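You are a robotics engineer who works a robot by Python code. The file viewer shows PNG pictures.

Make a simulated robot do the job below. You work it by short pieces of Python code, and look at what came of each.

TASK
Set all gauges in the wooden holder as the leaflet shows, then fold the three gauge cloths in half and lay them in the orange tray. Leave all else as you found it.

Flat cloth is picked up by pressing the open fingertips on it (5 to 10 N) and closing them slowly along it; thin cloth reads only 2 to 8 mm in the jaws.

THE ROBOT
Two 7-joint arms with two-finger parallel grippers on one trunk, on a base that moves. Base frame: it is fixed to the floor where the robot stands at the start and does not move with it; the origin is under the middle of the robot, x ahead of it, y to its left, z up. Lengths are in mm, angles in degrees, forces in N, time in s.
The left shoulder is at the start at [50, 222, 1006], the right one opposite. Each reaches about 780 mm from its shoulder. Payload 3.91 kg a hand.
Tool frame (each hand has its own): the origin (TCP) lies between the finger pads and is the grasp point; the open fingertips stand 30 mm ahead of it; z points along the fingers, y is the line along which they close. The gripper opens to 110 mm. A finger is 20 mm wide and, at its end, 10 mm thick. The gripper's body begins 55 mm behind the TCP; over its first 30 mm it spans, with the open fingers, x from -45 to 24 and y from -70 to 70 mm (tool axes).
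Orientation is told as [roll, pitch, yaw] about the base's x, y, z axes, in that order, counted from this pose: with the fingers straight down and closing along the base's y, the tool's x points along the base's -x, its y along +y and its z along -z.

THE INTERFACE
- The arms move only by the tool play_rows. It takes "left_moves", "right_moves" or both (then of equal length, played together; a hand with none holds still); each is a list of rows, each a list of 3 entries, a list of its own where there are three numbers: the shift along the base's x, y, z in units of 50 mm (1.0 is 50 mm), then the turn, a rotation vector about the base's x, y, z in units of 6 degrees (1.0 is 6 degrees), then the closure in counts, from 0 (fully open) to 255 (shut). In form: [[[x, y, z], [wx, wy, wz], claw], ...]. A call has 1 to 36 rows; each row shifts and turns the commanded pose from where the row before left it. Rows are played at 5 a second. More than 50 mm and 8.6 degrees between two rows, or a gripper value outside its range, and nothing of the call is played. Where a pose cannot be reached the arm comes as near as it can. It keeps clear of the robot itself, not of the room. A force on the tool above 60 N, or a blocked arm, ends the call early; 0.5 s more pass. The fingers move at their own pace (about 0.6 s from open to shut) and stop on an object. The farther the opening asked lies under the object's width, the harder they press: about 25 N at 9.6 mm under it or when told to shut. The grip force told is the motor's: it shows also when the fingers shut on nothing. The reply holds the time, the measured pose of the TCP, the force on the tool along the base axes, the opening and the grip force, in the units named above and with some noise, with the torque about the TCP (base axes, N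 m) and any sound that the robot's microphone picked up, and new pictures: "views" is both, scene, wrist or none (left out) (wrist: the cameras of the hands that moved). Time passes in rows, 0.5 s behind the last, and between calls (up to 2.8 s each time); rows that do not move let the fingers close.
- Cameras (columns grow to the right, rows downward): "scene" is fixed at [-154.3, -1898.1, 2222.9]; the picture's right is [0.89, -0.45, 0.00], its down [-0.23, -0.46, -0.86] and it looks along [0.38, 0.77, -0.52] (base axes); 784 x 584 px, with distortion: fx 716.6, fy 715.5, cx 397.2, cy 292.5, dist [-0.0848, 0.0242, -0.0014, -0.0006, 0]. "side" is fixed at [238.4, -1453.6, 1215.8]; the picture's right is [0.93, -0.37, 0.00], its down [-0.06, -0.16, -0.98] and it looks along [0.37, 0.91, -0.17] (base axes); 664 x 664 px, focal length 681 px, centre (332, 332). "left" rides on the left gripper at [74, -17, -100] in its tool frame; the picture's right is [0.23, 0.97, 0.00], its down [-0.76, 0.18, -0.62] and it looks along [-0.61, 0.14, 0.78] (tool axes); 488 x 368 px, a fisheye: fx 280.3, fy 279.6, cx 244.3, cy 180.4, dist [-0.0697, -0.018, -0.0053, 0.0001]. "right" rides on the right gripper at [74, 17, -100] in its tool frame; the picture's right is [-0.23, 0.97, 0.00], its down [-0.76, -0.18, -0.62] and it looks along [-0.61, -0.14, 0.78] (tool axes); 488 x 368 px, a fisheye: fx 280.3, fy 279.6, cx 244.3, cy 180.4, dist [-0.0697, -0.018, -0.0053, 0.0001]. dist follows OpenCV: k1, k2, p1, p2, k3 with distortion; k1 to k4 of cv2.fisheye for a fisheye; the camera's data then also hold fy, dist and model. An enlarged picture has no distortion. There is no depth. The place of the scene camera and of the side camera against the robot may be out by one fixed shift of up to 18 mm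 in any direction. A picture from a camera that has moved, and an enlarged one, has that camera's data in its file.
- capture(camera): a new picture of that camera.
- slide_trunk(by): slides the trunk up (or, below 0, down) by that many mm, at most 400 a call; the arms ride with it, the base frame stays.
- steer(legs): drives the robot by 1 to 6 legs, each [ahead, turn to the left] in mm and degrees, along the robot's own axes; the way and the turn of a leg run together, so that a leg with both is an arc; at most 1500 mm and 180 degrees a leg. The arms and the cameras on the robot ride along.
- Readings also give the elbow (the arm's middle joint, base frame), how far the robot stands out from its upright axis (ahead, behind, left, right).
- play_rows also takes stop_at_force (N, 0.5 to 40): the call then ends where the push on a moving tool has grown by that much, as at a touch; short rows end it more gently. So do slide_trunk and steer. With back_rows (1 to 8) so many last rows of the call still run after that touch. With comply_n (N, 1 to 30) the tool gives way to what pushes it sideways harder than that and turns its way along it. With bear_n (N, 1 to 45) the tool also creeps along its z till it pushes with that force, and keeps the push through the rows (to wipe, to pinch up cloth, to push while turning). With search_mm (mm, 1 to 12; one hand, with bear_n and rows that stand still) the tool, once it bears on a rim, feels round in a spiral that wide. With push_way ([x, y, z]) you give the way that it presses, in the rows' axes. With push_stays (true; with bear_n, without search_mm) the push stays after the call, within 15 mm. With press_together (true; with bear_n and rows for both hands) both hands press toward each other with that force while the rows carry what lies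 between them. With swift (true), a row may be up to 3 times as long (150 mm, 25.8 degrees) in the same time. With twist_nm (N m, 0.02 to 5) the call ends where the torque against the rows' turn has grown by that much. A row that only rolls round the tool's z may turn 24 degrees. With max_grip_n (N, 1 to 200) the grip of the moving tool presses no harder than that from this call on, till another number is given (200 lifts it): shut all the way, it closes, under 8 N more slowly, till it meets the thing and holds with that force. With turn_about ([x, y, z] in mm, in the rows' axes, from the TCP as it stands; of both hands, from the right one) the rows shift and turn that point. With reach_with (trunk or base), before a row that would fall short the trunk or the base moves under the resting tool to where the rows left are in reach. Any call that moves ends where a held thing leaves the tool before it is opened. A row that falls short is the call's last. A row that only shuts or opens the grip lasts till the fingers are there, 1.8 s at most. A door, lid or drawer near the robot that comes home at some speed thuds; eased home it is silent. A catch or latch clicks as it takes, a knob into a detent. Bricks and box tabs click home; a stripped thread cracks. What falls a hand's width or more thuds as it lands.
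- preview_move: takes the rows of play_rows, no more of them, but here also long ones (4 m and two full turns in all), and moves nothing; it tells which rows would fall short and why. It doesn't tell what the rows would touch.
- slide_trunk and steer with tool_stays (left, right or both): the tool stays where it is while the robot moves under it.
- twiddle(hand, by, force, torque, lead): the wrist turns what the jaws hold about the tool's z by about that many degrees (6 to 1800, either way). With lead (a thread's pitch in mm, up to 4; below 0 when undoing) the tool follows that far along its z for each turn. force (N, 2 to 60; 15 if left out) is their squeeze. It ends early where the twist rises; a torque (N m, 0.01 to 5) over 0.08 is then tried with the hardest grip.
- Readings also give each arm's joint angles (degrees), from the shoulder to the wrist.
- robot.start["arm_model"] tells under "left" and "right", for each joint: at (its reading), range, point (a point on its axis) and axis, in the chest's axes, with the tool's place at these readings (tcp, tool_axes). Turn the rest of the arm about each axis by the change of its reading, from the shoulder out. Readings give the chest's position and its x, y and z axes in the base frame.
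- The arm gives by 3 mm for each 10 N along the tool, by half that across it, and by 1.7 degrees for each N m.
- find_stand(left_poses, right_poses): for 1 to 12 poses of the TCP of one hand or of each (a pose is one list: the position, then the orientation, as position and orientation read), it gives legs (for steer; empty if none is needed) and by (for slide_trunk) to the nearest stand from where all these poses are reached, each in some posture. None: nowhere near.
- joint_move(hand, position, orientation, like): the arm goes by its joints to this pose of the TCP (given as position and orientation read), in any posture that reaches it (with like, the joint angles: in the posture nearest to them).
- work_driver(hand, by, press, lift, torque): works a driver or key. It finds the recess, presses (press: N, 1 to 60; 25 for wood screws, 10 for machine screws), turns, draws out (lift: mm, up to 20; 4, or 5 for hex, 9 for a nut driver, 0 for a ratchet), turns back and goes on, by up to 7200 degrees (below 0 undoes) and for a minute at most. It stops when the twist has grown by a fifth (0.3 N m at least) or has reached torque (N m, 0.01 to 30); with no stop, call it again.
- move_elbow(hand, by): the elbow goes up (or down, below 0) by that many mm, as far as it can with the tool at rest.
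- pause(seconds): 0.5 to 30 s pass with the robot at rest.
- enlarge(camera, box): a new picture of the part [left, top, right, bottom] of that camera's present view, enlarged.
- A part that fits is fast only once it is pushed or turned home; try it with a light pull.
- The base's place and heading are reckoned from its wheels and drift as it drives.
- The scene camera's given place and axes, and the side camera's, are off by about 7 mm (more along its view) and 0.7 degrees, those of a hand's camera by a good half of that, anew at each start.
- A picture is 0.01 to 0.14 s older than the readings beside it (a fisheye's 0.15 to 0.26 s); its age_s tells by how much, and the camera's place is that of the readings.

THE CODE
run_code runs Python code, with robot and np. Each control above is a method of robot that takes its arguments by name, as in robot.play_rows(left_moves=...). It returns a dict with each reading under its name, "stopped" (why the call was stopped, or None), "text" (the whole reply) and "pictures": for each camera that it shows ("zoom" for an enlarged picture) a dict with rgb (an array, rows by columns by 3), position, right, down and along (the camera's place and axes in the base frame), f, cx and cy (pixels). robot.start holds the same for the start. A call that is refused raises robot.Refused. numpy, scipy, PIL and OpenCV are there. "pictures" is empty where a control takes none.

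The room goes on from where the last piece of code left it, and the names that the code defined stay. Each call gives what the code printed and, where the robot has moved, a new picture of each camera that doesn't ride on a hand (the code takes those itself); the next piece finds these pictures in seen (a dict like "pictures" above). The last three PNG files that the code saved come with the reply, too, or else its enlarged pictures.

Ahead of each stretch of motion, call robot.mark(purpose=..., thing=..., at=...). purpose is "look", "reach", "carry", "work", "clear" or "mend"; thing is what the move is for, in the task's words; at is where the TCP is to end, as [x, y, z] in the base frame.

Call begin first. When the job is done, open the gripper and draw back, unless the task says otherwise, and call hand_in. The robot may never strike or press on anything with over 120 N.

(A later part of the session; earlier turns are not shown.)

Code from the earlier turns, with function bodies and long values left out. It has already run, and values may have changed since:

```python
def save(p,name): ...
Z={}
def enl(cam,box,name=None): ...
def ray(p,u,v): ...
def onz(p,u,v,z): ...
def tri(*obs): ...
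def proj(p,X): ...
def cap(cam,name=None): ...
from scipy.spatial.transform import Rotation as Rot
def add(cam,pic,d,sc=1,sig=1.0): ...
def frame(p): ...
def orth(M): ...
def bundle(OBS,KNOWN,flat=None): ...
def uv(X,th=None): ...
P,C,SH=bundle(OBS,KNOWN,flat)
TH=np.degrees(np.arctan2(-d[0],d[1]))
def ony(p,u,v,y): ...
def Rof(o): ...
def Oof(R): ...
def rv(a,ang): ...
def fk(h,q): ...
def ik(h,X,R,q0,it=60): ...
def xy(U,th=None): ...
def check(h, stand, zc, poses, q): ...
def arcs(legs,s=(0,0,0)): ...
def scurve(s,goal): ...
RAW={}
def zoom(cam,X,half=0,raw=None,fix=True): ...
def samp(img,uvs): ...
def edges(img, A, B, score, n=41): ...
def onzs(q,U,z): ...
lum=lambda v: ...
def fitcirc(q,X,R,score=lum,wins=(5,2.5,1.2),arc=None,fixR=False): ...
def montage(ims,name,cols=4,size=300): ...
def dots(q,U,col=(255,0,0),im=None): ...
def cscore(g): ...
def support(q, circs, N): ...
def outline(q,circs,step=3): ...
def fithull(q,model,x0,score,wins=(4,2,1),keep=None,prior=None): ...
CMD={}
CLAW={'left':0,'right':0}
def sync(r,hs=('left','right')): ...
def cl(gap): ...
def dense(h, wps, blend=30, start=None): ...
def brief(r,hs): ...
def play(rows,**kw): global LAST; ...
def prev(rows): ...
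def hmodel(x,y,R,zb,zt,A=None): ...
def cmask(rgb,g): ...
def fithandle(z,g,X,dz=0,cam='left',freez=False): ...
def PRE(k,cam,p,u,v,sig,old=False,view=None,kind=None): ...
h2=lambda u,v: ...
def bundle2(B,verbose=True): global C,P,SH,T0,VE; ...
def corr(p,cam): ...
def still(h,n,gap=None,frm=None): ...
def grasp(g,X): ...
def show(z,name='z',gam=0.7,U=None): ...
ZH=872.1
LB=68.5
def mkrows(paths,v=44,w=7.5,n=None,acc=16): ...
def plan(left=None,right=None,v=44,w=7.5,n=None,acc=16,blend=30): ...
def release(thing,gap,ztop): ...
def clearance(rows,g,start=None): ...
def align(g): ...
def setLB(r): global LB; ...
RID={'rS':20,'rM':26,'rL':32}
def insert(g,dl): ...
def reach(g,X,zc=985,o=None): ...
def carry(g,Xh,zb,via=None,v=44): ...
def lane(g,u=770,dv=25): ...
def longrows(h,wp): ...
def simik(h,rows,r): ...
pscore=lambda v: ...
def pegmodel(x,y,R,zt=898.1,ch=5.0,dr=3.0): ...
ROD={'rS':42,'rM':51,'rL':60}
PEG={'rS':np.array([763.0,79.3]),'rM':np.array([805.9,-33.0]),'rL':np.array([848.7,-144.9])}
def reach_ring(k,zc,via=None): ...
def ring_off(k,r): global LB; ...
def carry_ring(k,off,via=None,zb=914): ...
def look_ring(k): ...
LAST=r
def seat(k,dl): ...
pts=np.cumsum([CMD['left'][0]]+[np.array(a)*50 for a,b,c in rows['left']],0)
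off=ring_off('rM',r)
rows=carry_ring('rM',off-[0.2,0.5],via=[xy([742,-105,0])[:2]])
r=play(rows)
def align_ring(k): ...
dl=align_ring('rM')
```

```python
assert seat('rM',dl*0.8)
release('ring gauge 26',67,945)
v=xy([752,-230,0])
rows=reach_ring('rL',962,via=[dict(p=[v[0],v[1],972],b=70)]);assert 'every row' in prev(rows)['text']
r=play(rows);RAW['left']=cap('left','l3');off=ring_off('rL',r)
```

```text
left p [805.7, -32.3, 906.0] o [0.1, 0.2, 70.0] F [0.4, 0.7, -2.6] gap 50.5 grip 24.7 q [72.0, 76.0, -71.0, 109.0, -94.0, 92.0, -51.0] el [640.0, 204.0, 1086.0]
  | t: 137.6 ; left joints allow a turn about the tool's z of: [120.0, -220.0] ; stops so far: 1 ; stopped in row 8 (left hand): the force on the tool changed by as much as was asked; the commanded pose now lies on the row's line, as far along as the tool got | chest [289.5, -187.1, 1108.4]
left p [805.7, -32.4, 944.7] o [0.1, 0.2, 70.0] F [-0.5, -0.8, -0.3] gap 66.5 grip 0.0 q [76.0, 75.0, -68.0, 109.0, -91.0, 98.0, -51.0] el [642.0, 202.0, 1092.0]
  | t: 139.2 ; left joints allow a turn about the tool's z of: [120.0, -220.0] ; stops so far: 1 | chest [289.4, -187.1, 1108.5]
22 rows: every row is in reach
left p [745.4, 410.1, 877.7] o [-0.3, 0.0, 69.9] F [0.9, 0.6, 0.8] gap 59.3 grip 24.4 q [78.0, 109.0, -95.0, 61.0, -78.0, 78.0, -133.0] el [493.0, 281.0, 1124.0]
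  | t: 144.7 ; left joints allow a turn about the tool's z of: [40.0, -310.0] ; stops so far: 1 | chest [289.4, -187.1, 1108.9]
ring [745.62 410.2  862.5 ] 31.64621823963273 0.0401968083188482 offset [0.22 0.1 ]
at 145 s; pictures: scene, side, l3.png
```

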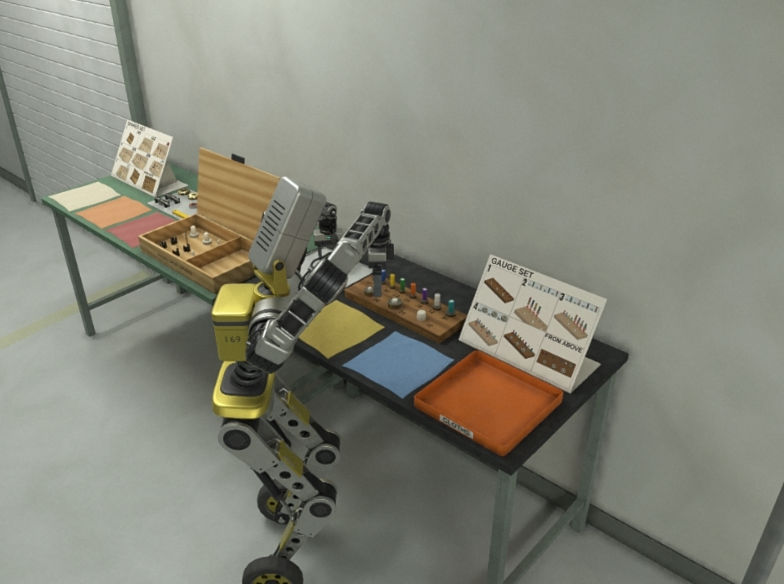

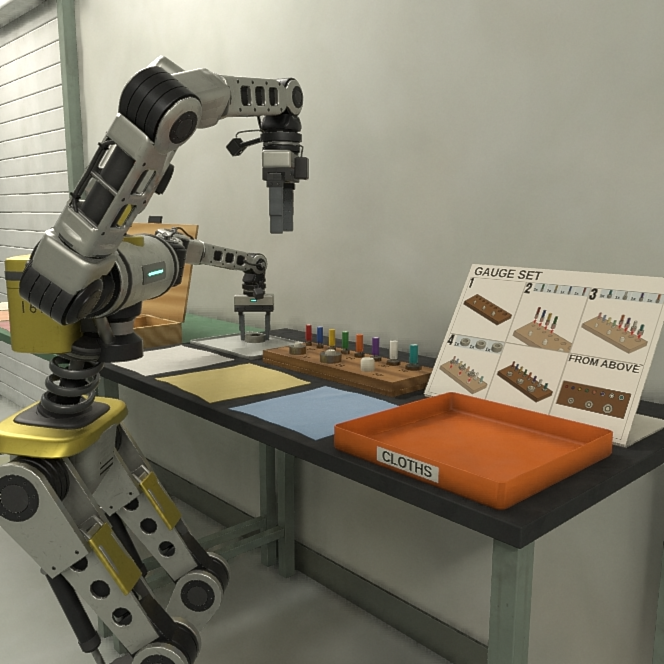

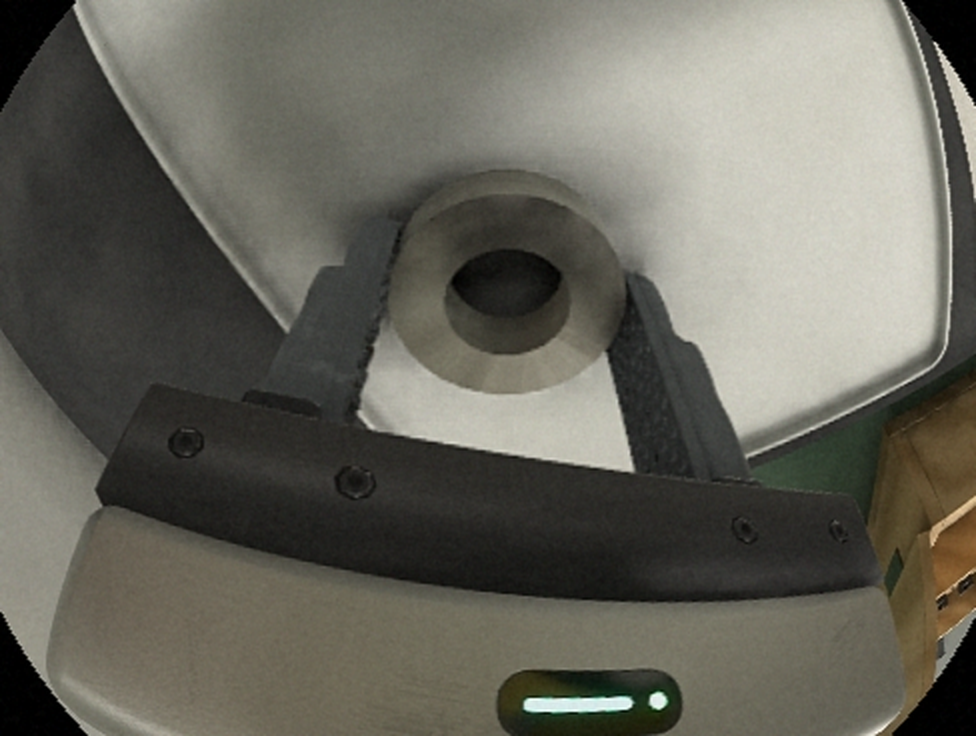

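```python
rows=carry_ring('rL',off-[0.1,0.6],via=[xy([740,-105,0])[:2]]);rows['left']+=still('left',2);assert 'every row' in prev(rows)['text']
r=play(rows);assert not r['stopped'];dl=align_ring('rL')
```

```text
clearance 23.61344645773272
22 rows: every row is in reach
left p [848.6, -144.5, 937.3] o [-0.2, 0.1, 69.9] F [-0.1, 0.0, -3.8] gap 59.3 grip 24.4 q [79.0, 52.0, -72.0, 92.0, -96.0, 100.0, -46.0] el [707.0, 103.0, 1078.0]
  | t: 149.2 ; left joints allow a turn about the tool's z of: [120.0, -220.0] ; stops so far: 1 | chest [289.6, -187.1, 1108.4]
ring [ 848.87 -144.52  922.1 ] 31.636750325802133 peg [ 848.67 -144.91  898.1 ] [ 848.7 -144.9] 0.034269088336082554 90 shift [-0.2  -0.38] tool [0.43 0.06]
at 149 s; pictures: scene, side, m.png
```

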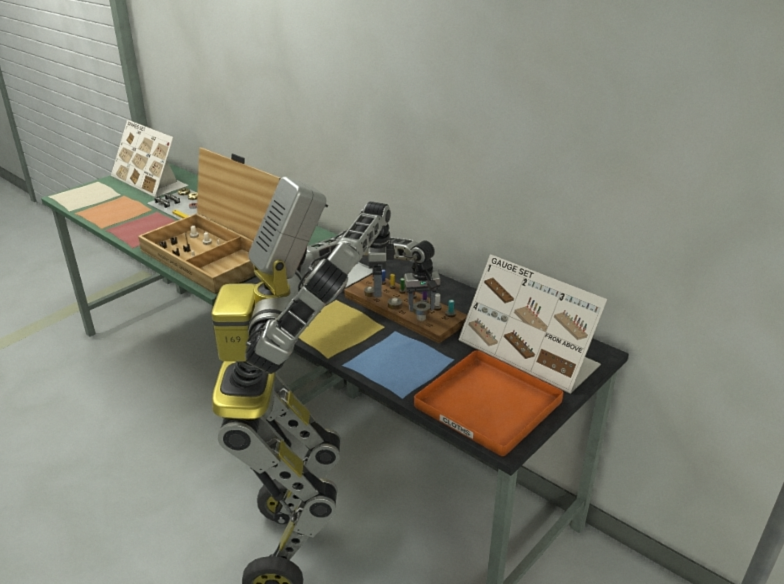

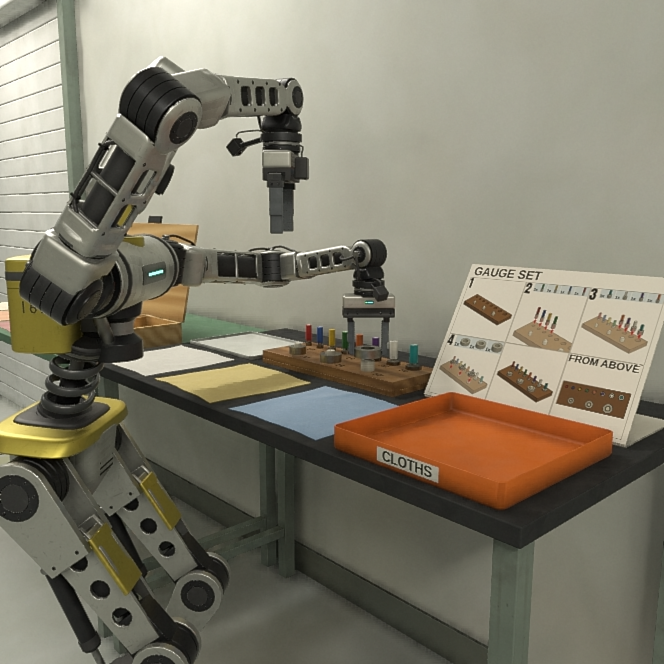

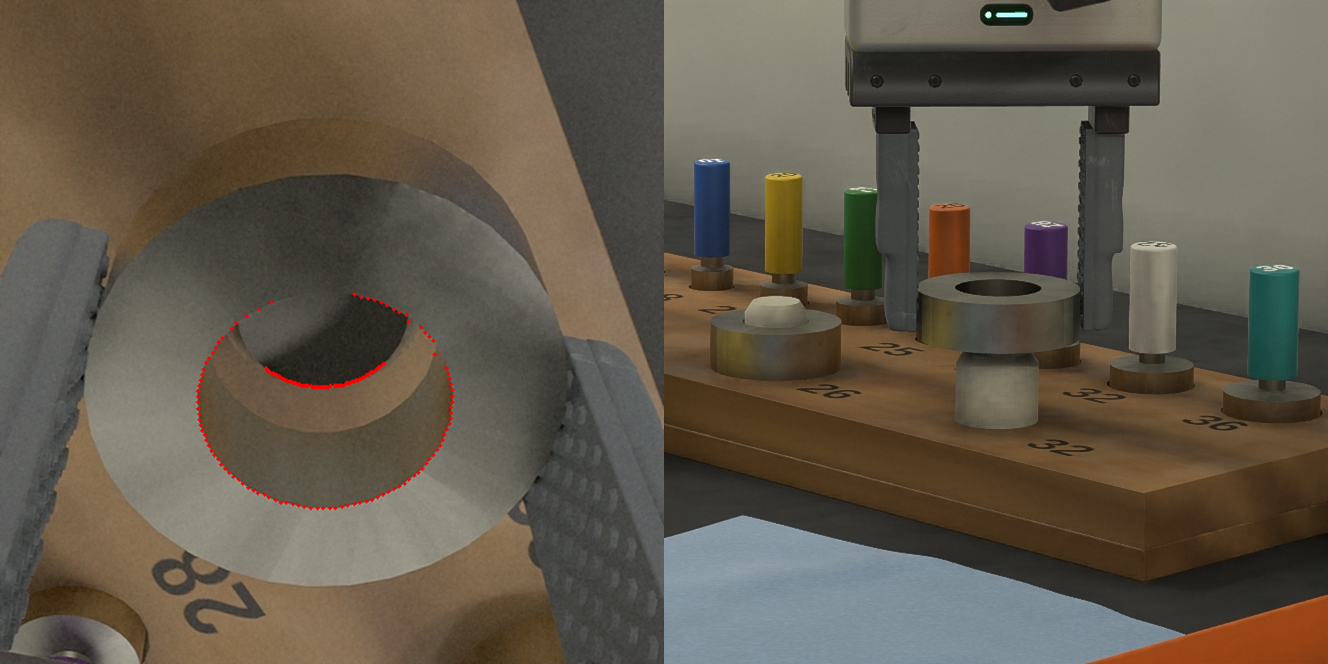

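```python
assert seat('rL',dl*0.8)
release('ring gauge 32',74,975)
enl('side',[255,305,445,410],'s_hold2');enl('scene',[340,255,470,352],'c_hold2');cap('right','r2');
```

```text
left p [848.7, -144.6, 906.0] o [-0.2, 0.1, 69.9] F [-0.6, 0.2, -1.4] gap 59.3 grip 24.9 q [76.0, 53.0, -73.0, 92.0, -98.0, 96.0, -46.0] el [705.0, 105.0, 1067.0]
  | t: 151.6 ; left joints allow a turn about the tool's z of: [120.0, -220.0] ; stops so far: 1 ; stopped in row 8 (left hand): the force on the tool changed by as much as was asked; the commanded pose now lies on the row's line, as far along as the tool got | chest [289.5, -187.1, 1108.4]
left p [848.2, -145.1, 975.8] o [-0.2, 0.1, 69.9] F [1.3, -0.1, -0.7] gap 74.3 grip 0.1 q [83.0, 52.0, -70.0, 91.0, -94.0, 105.0, -46.0] el [710.0, 98.0, 1092.0]
  | t: 153.4 ; left joints allow a turn about the tool's z of: [120.0, -220.0] ; stops so far: 1 | chest [289.3, -187.1, 1108.4]
at 153 s; pictures: scene, side, s_hold2.png, c_hold2.png, r2.png
```

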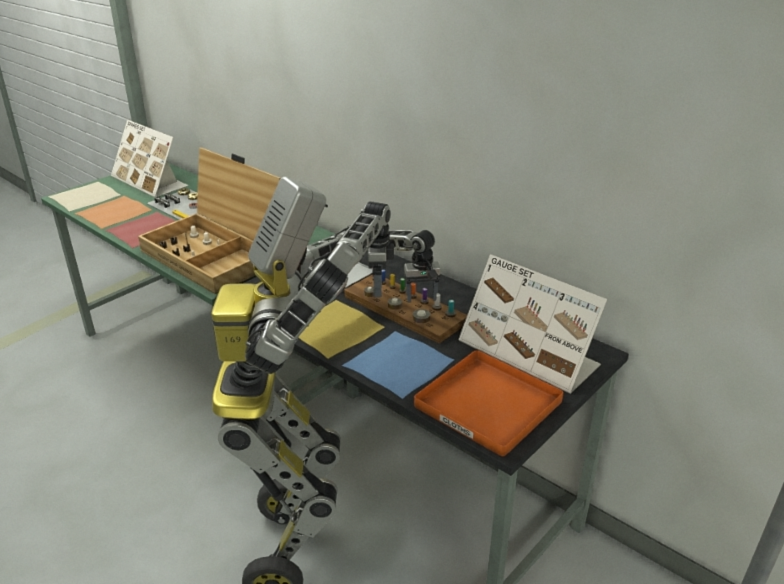

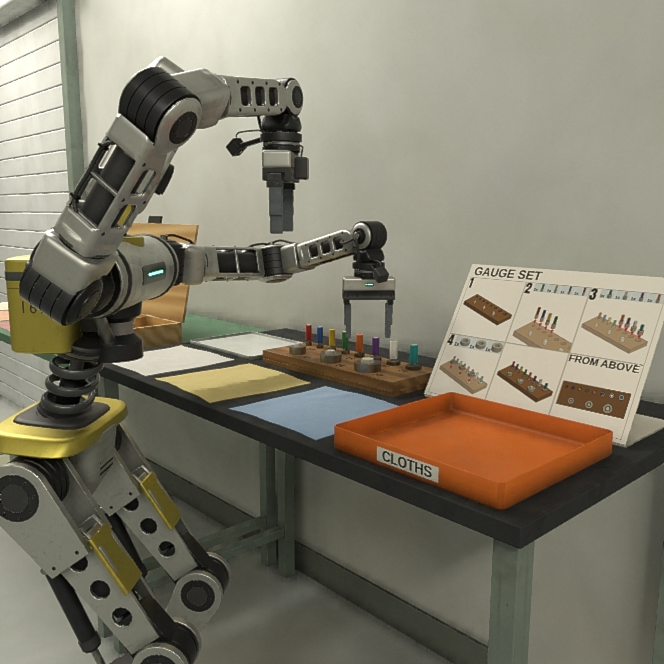

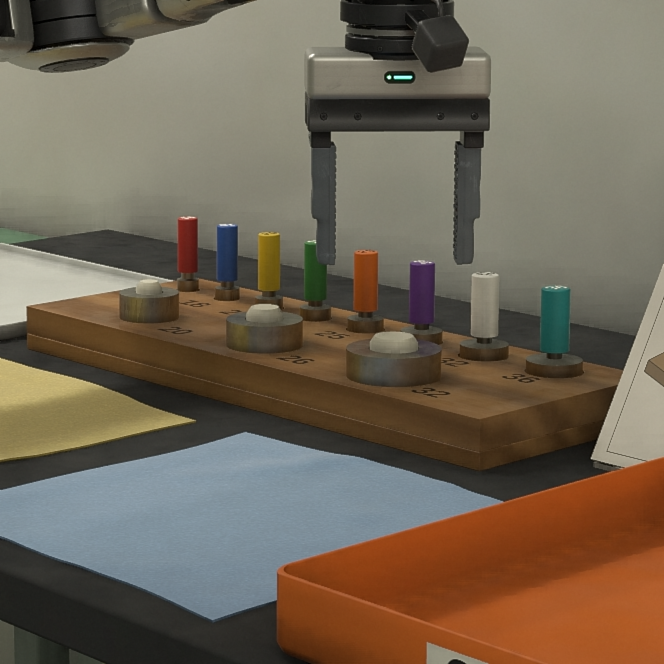

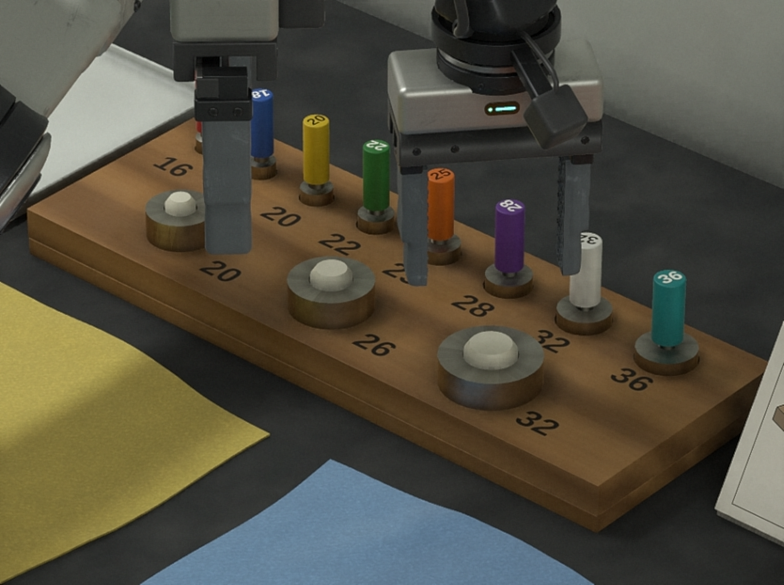

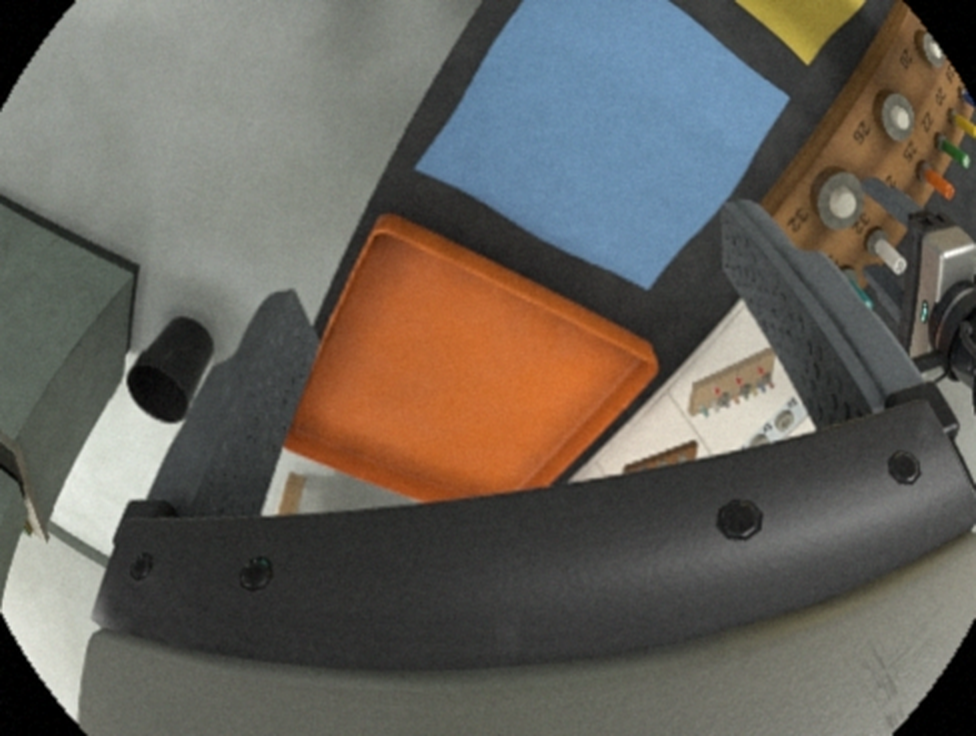

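```python
CL={c:np.array([P[c+k] for k in('FL','FR','BR','BL')]) for c in 'wyb'}
for c in CL: print(c,np.array([uv(x) for x in CL[c]]).round(0).tolist(),uv(CL[c].mean(0)))
a,b=corr(Z['c_or'],'scene'),corr(Z['s_or'],'side')
TR=np.array([tri((a,*p1),(b,*p2))[0] for p1,p2 in [((51,211),(28,257)),((336,372),(351,366)),((524,197),(565,267)),((247,65),(254,191))]]);print([uv(x) for x in TR])
def pose_now():
    ch=np.array(LAST['chest position']);A=np.array(LAST['chest axes']);return ch,np.degrees(np.arctan2(A[0][1],A[0][0]))
ch,hd=pose_now();print(uv(ch),hd-TH)
def virt(stand,U,yawt,tilt=0):
    # a pose given in the table frame for a robot at `stand`, told as the like pose for the robot where it is now
    ch,hd=pose_now();Xr=uv([U[0]-stand[0],U[1]-stand[1],U[2]],stand[2]);X=xy(Xr,hd)+[ch[0],ch[1],0]
    R=rv([0,0,1],hd-stand[2])@rv([0,1,0],-tilt)@Rof([0,0,yawt]);return X,R
def lrows(h,poses,turns=None):
    p,R=CMD[h];rows=[]
    for i,(p2,R2) in enumerate(poses):
        rows.append([((p2-p)/50).tolist(),(np.degrees(Rot.from_matrix(R2@R.T).as_rotvec())/6).tolist(),100.]);p,R=p2,R2
    return rows
SW=(203,-277,45);ST=(190,-585,-20)
def pair(stand,c,z,ang,tilt=0,half=100):
    d=np.array([np.cos(np.radians(ang)),np.sin(np.radians(ang))])   # from the left hand to the right one
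    return [virt(stand,[*(np.array(c)+s*half*d),z],ang+180,tilt) for s in(-1,1)]
seq=[pair(SW,(533,85),960,0),pair(SW,(533,85),871,0),pair(SW,(480,30),1040,0),pair(ST,(690,-849),1010,-90,25),pair(ST,(690,-849),965,-90,25),pair(ST,(575,-849),880,-90,25),pair(ST,(465,-849),885,-90,25),pair(ST,(440,-849),990,-90,10),pair(ST,(535,-517),980,-90),pair(ST,(535,-517),871,-90)]
L=[s[0] for s in seq];Rr=[s[1] for s in seq]
mid=((CMD['right'][0]+Rr[0][0])/2,rv([0,0,1],-112)@CMD['right'][1]);midl=((CMD['left'][0]+L[0][0])/2,CMD['left'][1])
prev({'left':lrows('left',[midl]+L),'right':lrows('right',[mid]+Rr)});
```

```text
w [[404.0, 206.0, 841.0], [413.0, -43.0, 842.0], [664.0, -36.0, 842.0], [655.0, 213.0, 842.0]] [534.06  85.26 841.69]
y [[416.0, -83.0, 842.0], [404.0, -331.0, 841.0], [654.0, -348.0, 842.0], [666.0, -98.0, 842.0]] [ 535.1  -214.83  841.51]
b [[407.0, -392.0, 841.0], [412.0, -641.0, 842.0], [664.0, -638.0, 841.0], [659.0, -390.0, 841.0]] [ 535.46 -515.42  841.41]
[array([ 410.72, -689.32,  876.6 ]), array([  410.88, -1002.59,   876.64]), array([  714.61, -1002.6 ,   877.02]), array([ 709.08, -691.81,  879.56])]
[ 204.36 -277.38 1108.4 ] -47.23277835800434
11 rows: every row is in reach
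at 153 s; pictures: scene, side
```

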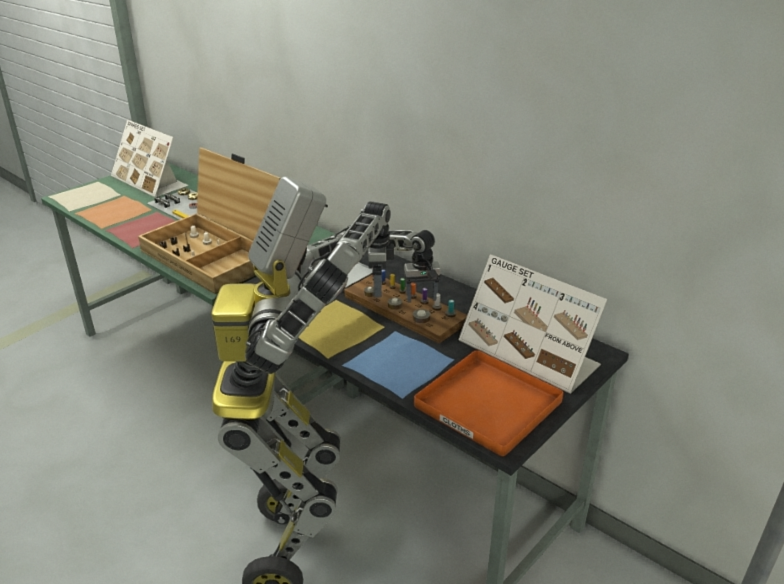

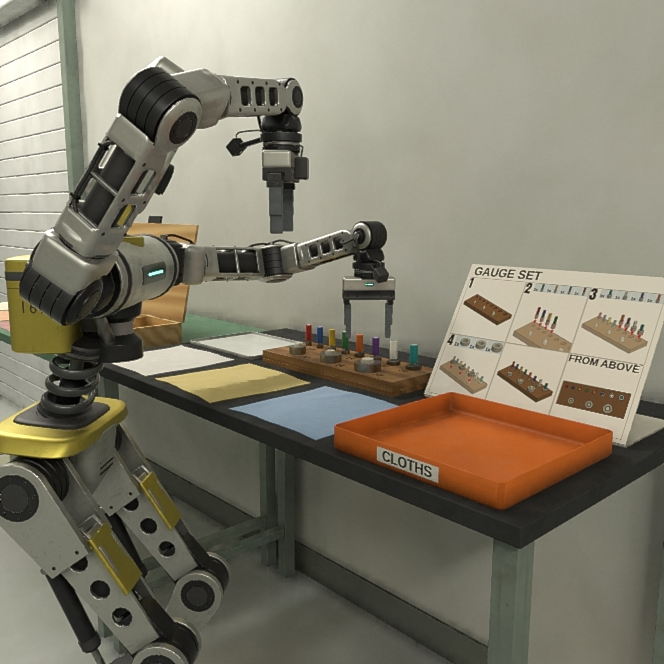

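```python
Wc=CL['w'].mean(0)
robot.mark(purpose='reach',thing='white gauge cloth',at=[float(x) for x in xy([434,82,871])])
r=robot.steer(legs=[[0,91]]);LAST=r;sync(r);brief(r,['left','right']);print(r['robot x, y, heading'])
ch,hd=pose_now();print(uv(ch),hd-TH)
RAW['left']=cap('left','l6');RAW['right']=cap('right','r6')
```

```text
left p [236.0, 370.6, 975.0] o [-0.2, 0.1, 161.1] F [0.0, 0.4, -1.0] gap 74.3 grip 0.0 q [83.0, 52.0, -69.0, 91.0, -94.0, 105.0, -46.0] el [-5.0, 228.0, 1091.0]
right p [440.9, 118.7, 1210.1] o [0.0, 0.0, 64.6] F [-0.1, -0.1, 0.4] gap 110.0 grip 0.1 q [145.0, 12.0, -104.0, 83.0, -37.0, 97.0, -112.0] el [623.0, -99.0, 1348.0]
  | t: 157.6 ; stops so far: 1 | chest [289.4, -187.1, 1108.4]
[288.6, -187.1, 64.6]
[ 204.45 -277.41 1108.4 ] 43.88710045229771
at 158 s; pictures: scene, side, l6.png, r6.png
```

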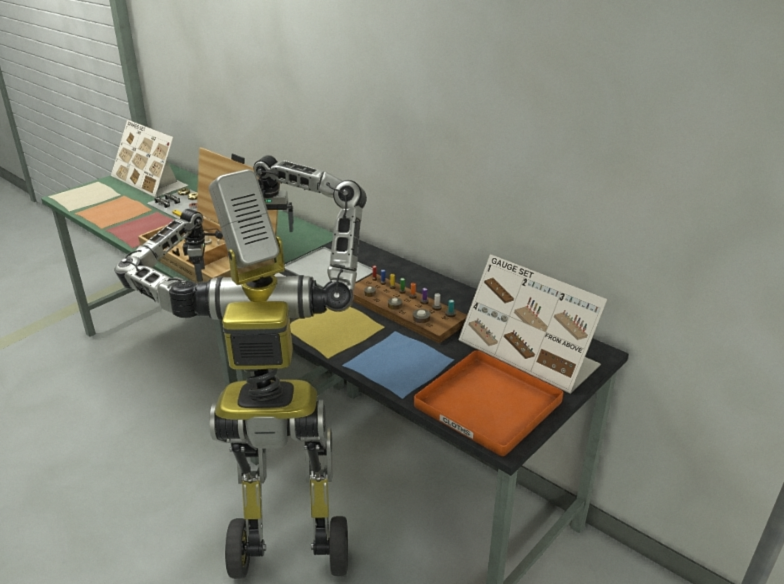

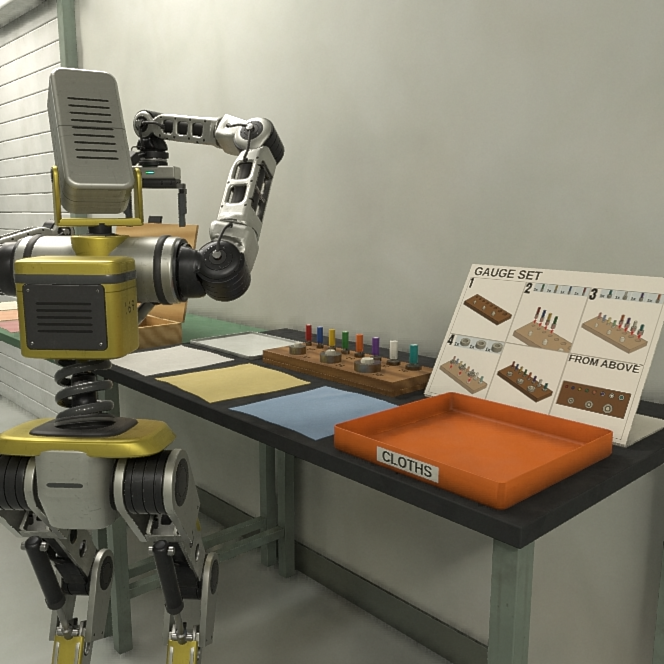

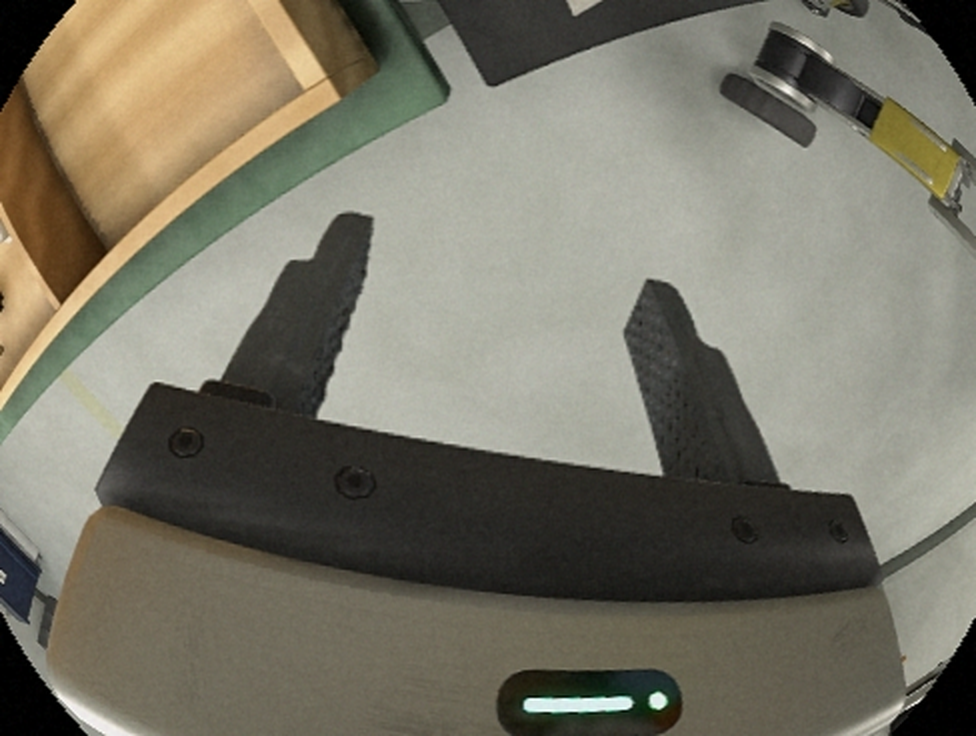

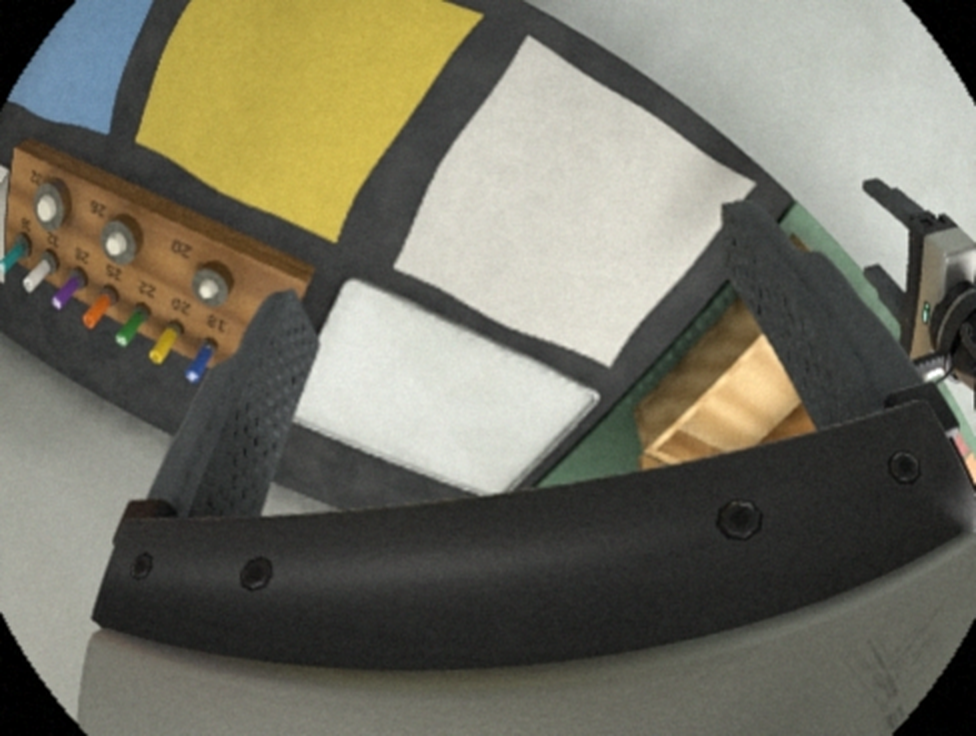

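```python
ZC=841.5
q=corr(Z['r6'],'right')
pk=dict(wFL=(757,184),wFR=(528,35),wBR=(394,269),wBL=(611,367),yFL=(484,15),yBL=(337,243),yBR=(135,141),bBL=(108,134))
M={k:onz(q,*h2(*v),ZC) for k,v in pk.items()}
for k in M: print(k,uv(M[k]),uv(M[k])-uv(P[k]))
def rigid(A,Bm):
    A=np.array(A)[:,:2];Bm=np.array(Bm)[:,:2];a,b=A-A.mean(0),Bm-Bm.mean(0)
    t=np.degrees(np.arctan2((a[:,0]*b[:,1]-a[:,1]*b[:,0]).sum(),(a*b).sum()));R=rv([0,0,1],t);tr=np.r_[Bm.mean(0)-R[:2,:2]@A.mean(0),0]
    print('drift',round(t,2),'res',np.linalg.norm(A@R[:2,:2].T+tr[:2]-Bm,axis=1));return R,tr
DR=rigid([P[k] for k in M],list(M.values()))
def now(X): return DR[0]@np.array(X,float)+DR[1]
def tab(u,v,z): return now(xy([u,v,z]))
def grips(a,b,half=100):
    c=(a+b)/2;d=(b-a)/np.linalg.norm(b-a);return c-half*d,c+half*d,np.degrees(np.arctan2(d[1],d[0]))+180
gl,gr,yw=grips((now(P['wFL'])+now(P['wFR']))/2,(now(P['wBL'])+now(P['wBR']))/2);print(gl,gr,yw)
OPEN=50
y0=Oof(CMD['right'][1])[2];yr=yw-360;p0=CMD['right'][0];print(y0,yr)
zh=905
wl=[dict(p=[gl[0]-10,gl[1]+8,975],b=60),dict(p=[gl[0],gl[1],zh],o=[0,0,yw],gap=OPEN)]
e=np.array([gr[0],gr[1],zh])
wr=[dict(p=p0+(e-p0)*t+np.array([35,-15,0])*np.sin(np.pi*t)+np.array([0,0,50])*np.sin(np.pi*t),o=[0,0,y0+(yr-y0)*t],b=60) for t in(.25,.5,.75)]+[dict(p=e,o=[0,0,yr],gap=OPEN)]
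rows=plan(left=wl,right=wr,w=8.2);prev(rows);
```

```text
wFL [401.93 208.47 841.5 ] [-2.44  2.06  0.14]
wFR [412.76 -42.16 841.5 ] [-0.39  0.69 -0.22]
wBR [665.4  -33.19 841.5 ] [ 1.28  2.34 -0.11]
wBL [655.03 218.   841.5 ] [ 0.45  4.99 -0.56]
yFL [415.42 -81.28 841.5 ] [-0.85  1.55 -0.05]
yBL [666.4  -93.78 841.5 ] [-0.02  4.48 -0.04]
yBR [ 654.67 -343.68  841.5 ] [ 0.97  3.9  -0.17]
bBL [ 659.12 -385.39  841.5 ] [0.45 5.09 0.05]
drift 0.27 res [1.08 1.73 1.98 2.37 1.2  0.87 0.44 1.81]
[375.17 232.84 841.57] [559.82 309.66 841.8 ] 202.59001100563458
64.6 -157.40998899436542
31 rows: every row is in reach
at 158 s; pictures: scene, side
```

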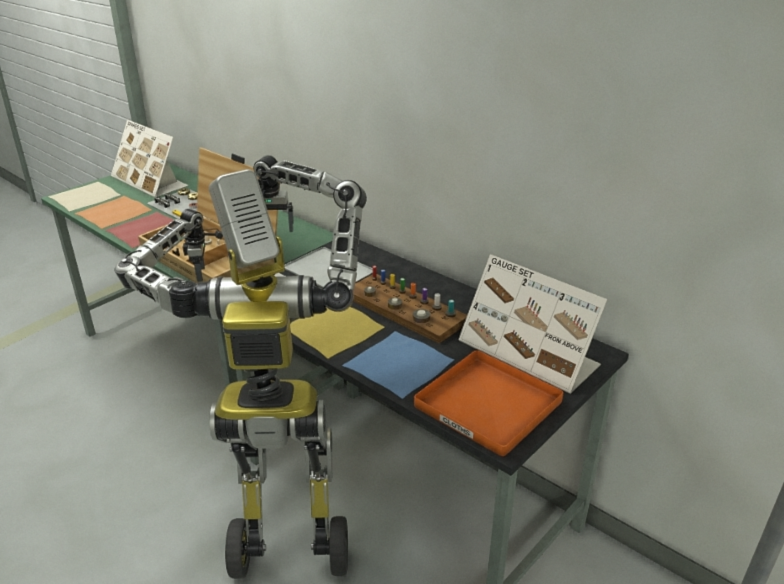

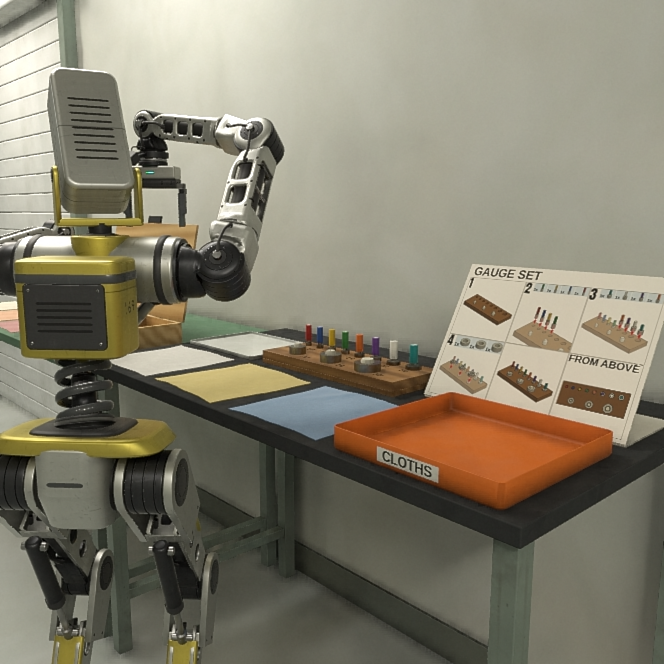

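```python
zh=882
robot.mark(purpose='reach',thing='white gauge cloth',at=[float(gl[0]),float(gl[1]),871])
wl=[dict(p=[gl[0]-8,gl[1]+6,965],b=60),dict(p=[gl[0],gl[1],zh],o=[0,0,yw],gap=OPEN)]
e=np.array([gr[0],gr[1],zh])
wr=[dict(p=p0+(e-p0)*t+np.array([35,-15,0])*np.sin(np.pi*t)+np.array([0,0,55])*np.sin(np.pi*t),o=[0,0,y0+(yr-y0)*tt],b=60) for t,tt in((.25,.27),(.5,.54),(.8,.85))]+[dict(p=e,o=[0,0,yr],gap=OPEN)]
rows=plan(left=wl,right=wr,w=8.2);assert 'every row' in prev(rows)['text']
r=play(rows)
RAW['left']=cap('left','l6');RAW['right']=cap('right','r6');enl('side',[90,270,270,400],'s_w');
```

```text
32 rows: every row is in reach
left p [375.3, 232.3, 881.7] o [0.0, 0.1, -157.7] F [-1.0, 0.2, -0.4] gap 51.1 grip 0.0 q [76.0, 33.0, -80.0, 106.0, -100.0, 95.0, 29.0] el [87.0, 245.0, 1051.0]
right p [560.2, 309.8, 881.7] o [0.1, -0.1, -157.6] F [-1.3, -0.8, 1.2] gap 50.9 grip 0.0 q [101.0, -2.0, -127.0, 48.0, -56.0, 72.0, 83.0] el [616.0, 38.0, 1152.0]
  | t: 164.6 ; left joints allow a turn about the tool's z of: [200.0, -150.0] ; right joints allow a turn about the tool's z of: [90.0, -250.0] ; stops so far: 1 | chest [289.4, -187.1, 1108.4]
at 165 s; pictures: scene, side, l6.png, r6.png, s_w.png
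```

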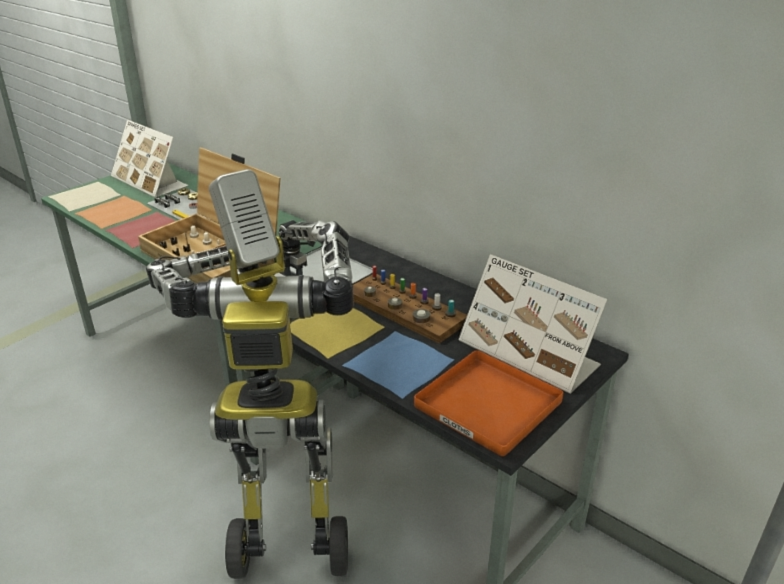

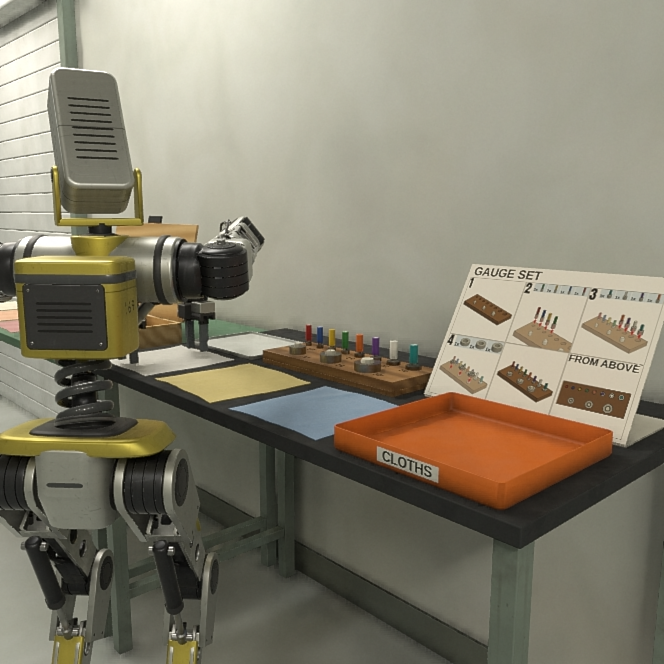

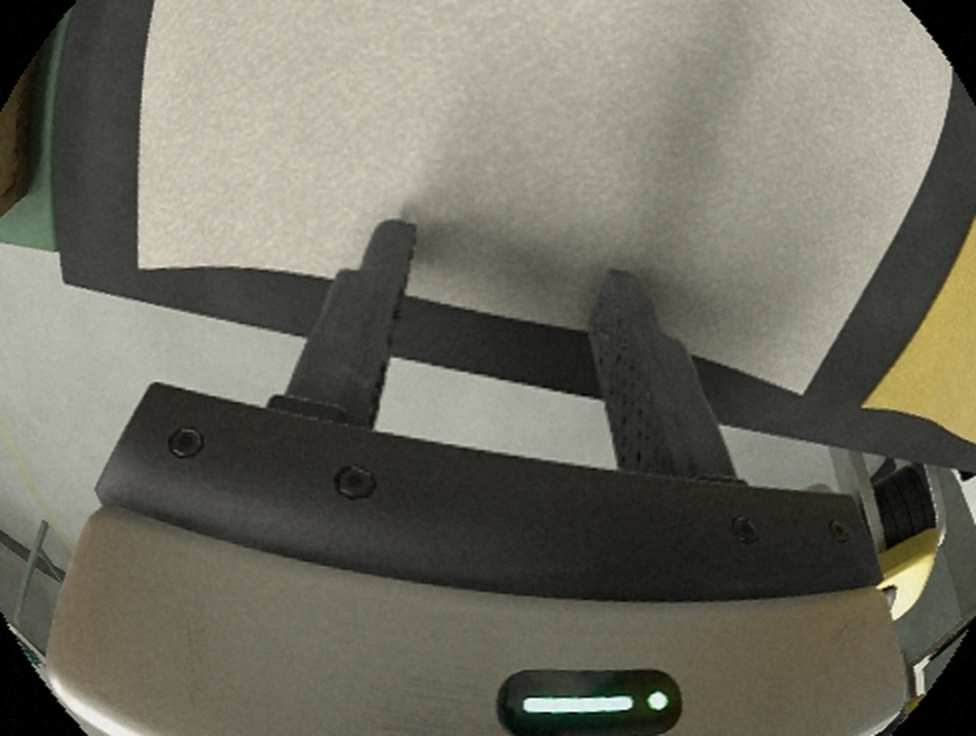

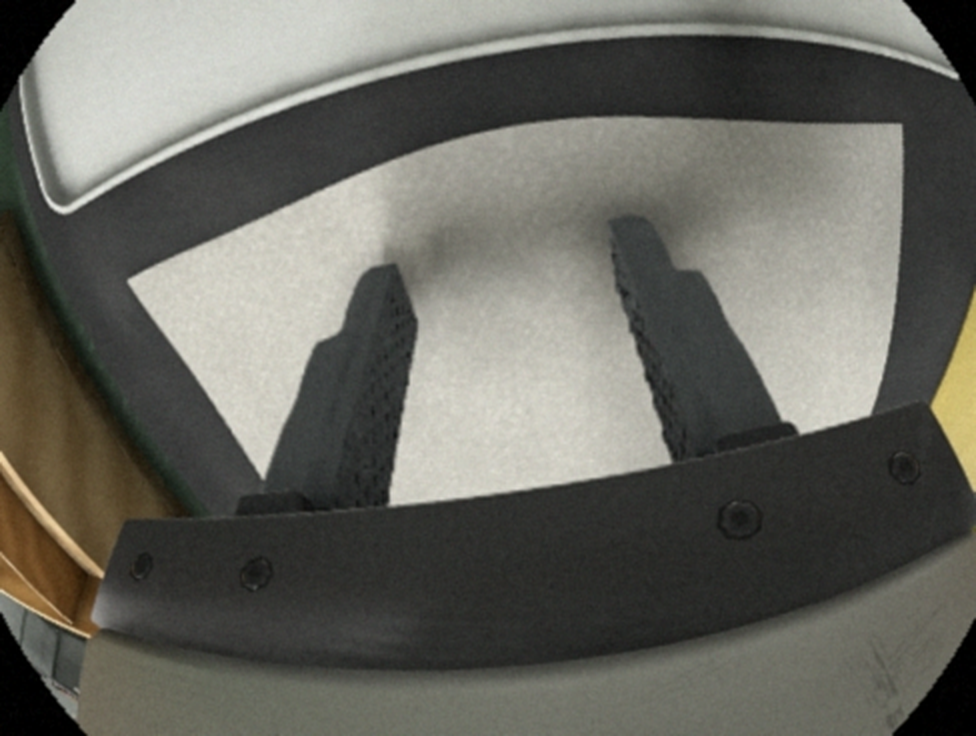

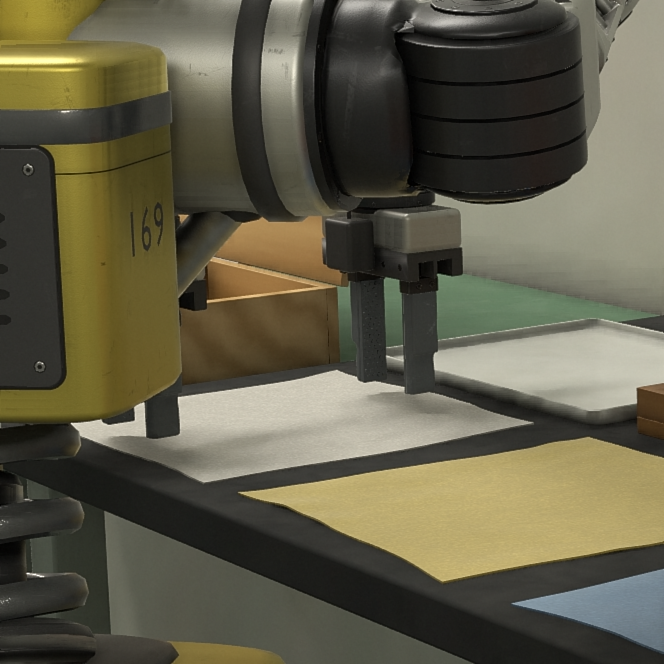

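```python
def centre_err(h,pic,pts):
    q=corr(Z[pic],h);Xs=[onz(q,*h2(*p),ZC) for p in pts];p,R=np.array(LAST[h+'_position']),Rof(LAST[h+'_orientation'])
    t=[R.T@(x-p) for x in Xs];print(h,np.round(t,1).tolist());return R[:,1]*np.mean(t,0)[1]*[1,1,0]
dL=centre_err('left','l6',[(139,268),(803,394)]);dR=centre_err('right','r6',[(127,280),(902,124)]);print(dL,dR)
def pinch(dL=(0,0,0),dR=(0,0,0),thing='white gauge cloth',npress=7,nclose=10,f=7):
    p=CMD['left'][0];robot.mark(purpose='work',thing=thing,at=[float(p[0]),float(p[1]),871])
    rows={}
    for h,d in(('left',dL),('right',dR)):
        c0=CLAW[h]
        rows[h]=[[(np.array(d)/50).tolist(),[0,0,0],c0]]+still(h,npress-1)+still(h,nclose,gap=0)+[[[0,0,0],[0,0,0],255.]]*2
    return play(rows,bear_n=f)
assert np.linalg.norm(dL)<5 and np.linalg.norm(dR)<5
r=pinch(dL,dR)
RAW['left']=cap('left','l6');RAW['right']=cap('right','r6');enl('side',[90,290,270,400],'s_w');
```

```text
left [[-26.2, -123.4, 40.2], [-23.7, 127.2, 40.2]]
right [[26.0, -121.5, 39.9], [28.1, 127.9, 40.4]]
[ 0.74 -1.8   0.  ] [ 1.23 -2.98  0.  ]
left p [376.7, 230.3, 872.0] o [-0.2, 0.4, -157.2] F [-0.3, 0.6, 7.0] gap 2.5 grip 24.0 q [75.0, 33.0, -81.0, 106.0, -102.0, 94.0, 30.0] el [88.0, 244.0, 1046.0]
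right p [560.5, 306.2, 871.6] o [-0.1, 0.0, -157.7] F [-0.1, -2.3, 6.7] gap 6.5 grip 3.5 q [100.0, -1.0, -127.0, 50.0, -56.0, 70.0, 83.0] el [619.0, 38.0, 1148.0]
  | t: 173.7 ; left joints allow a turn about the tool's z of: [200.0, -150.0] ; right joints allow a turn about the tool's z of: [90.0, -260.0] ; stops so far: 1 | chest [289.1, -188.1, 1108.5]
at 174 s; pictures: scene, side, l6.png, r6.png, s_w.png
```

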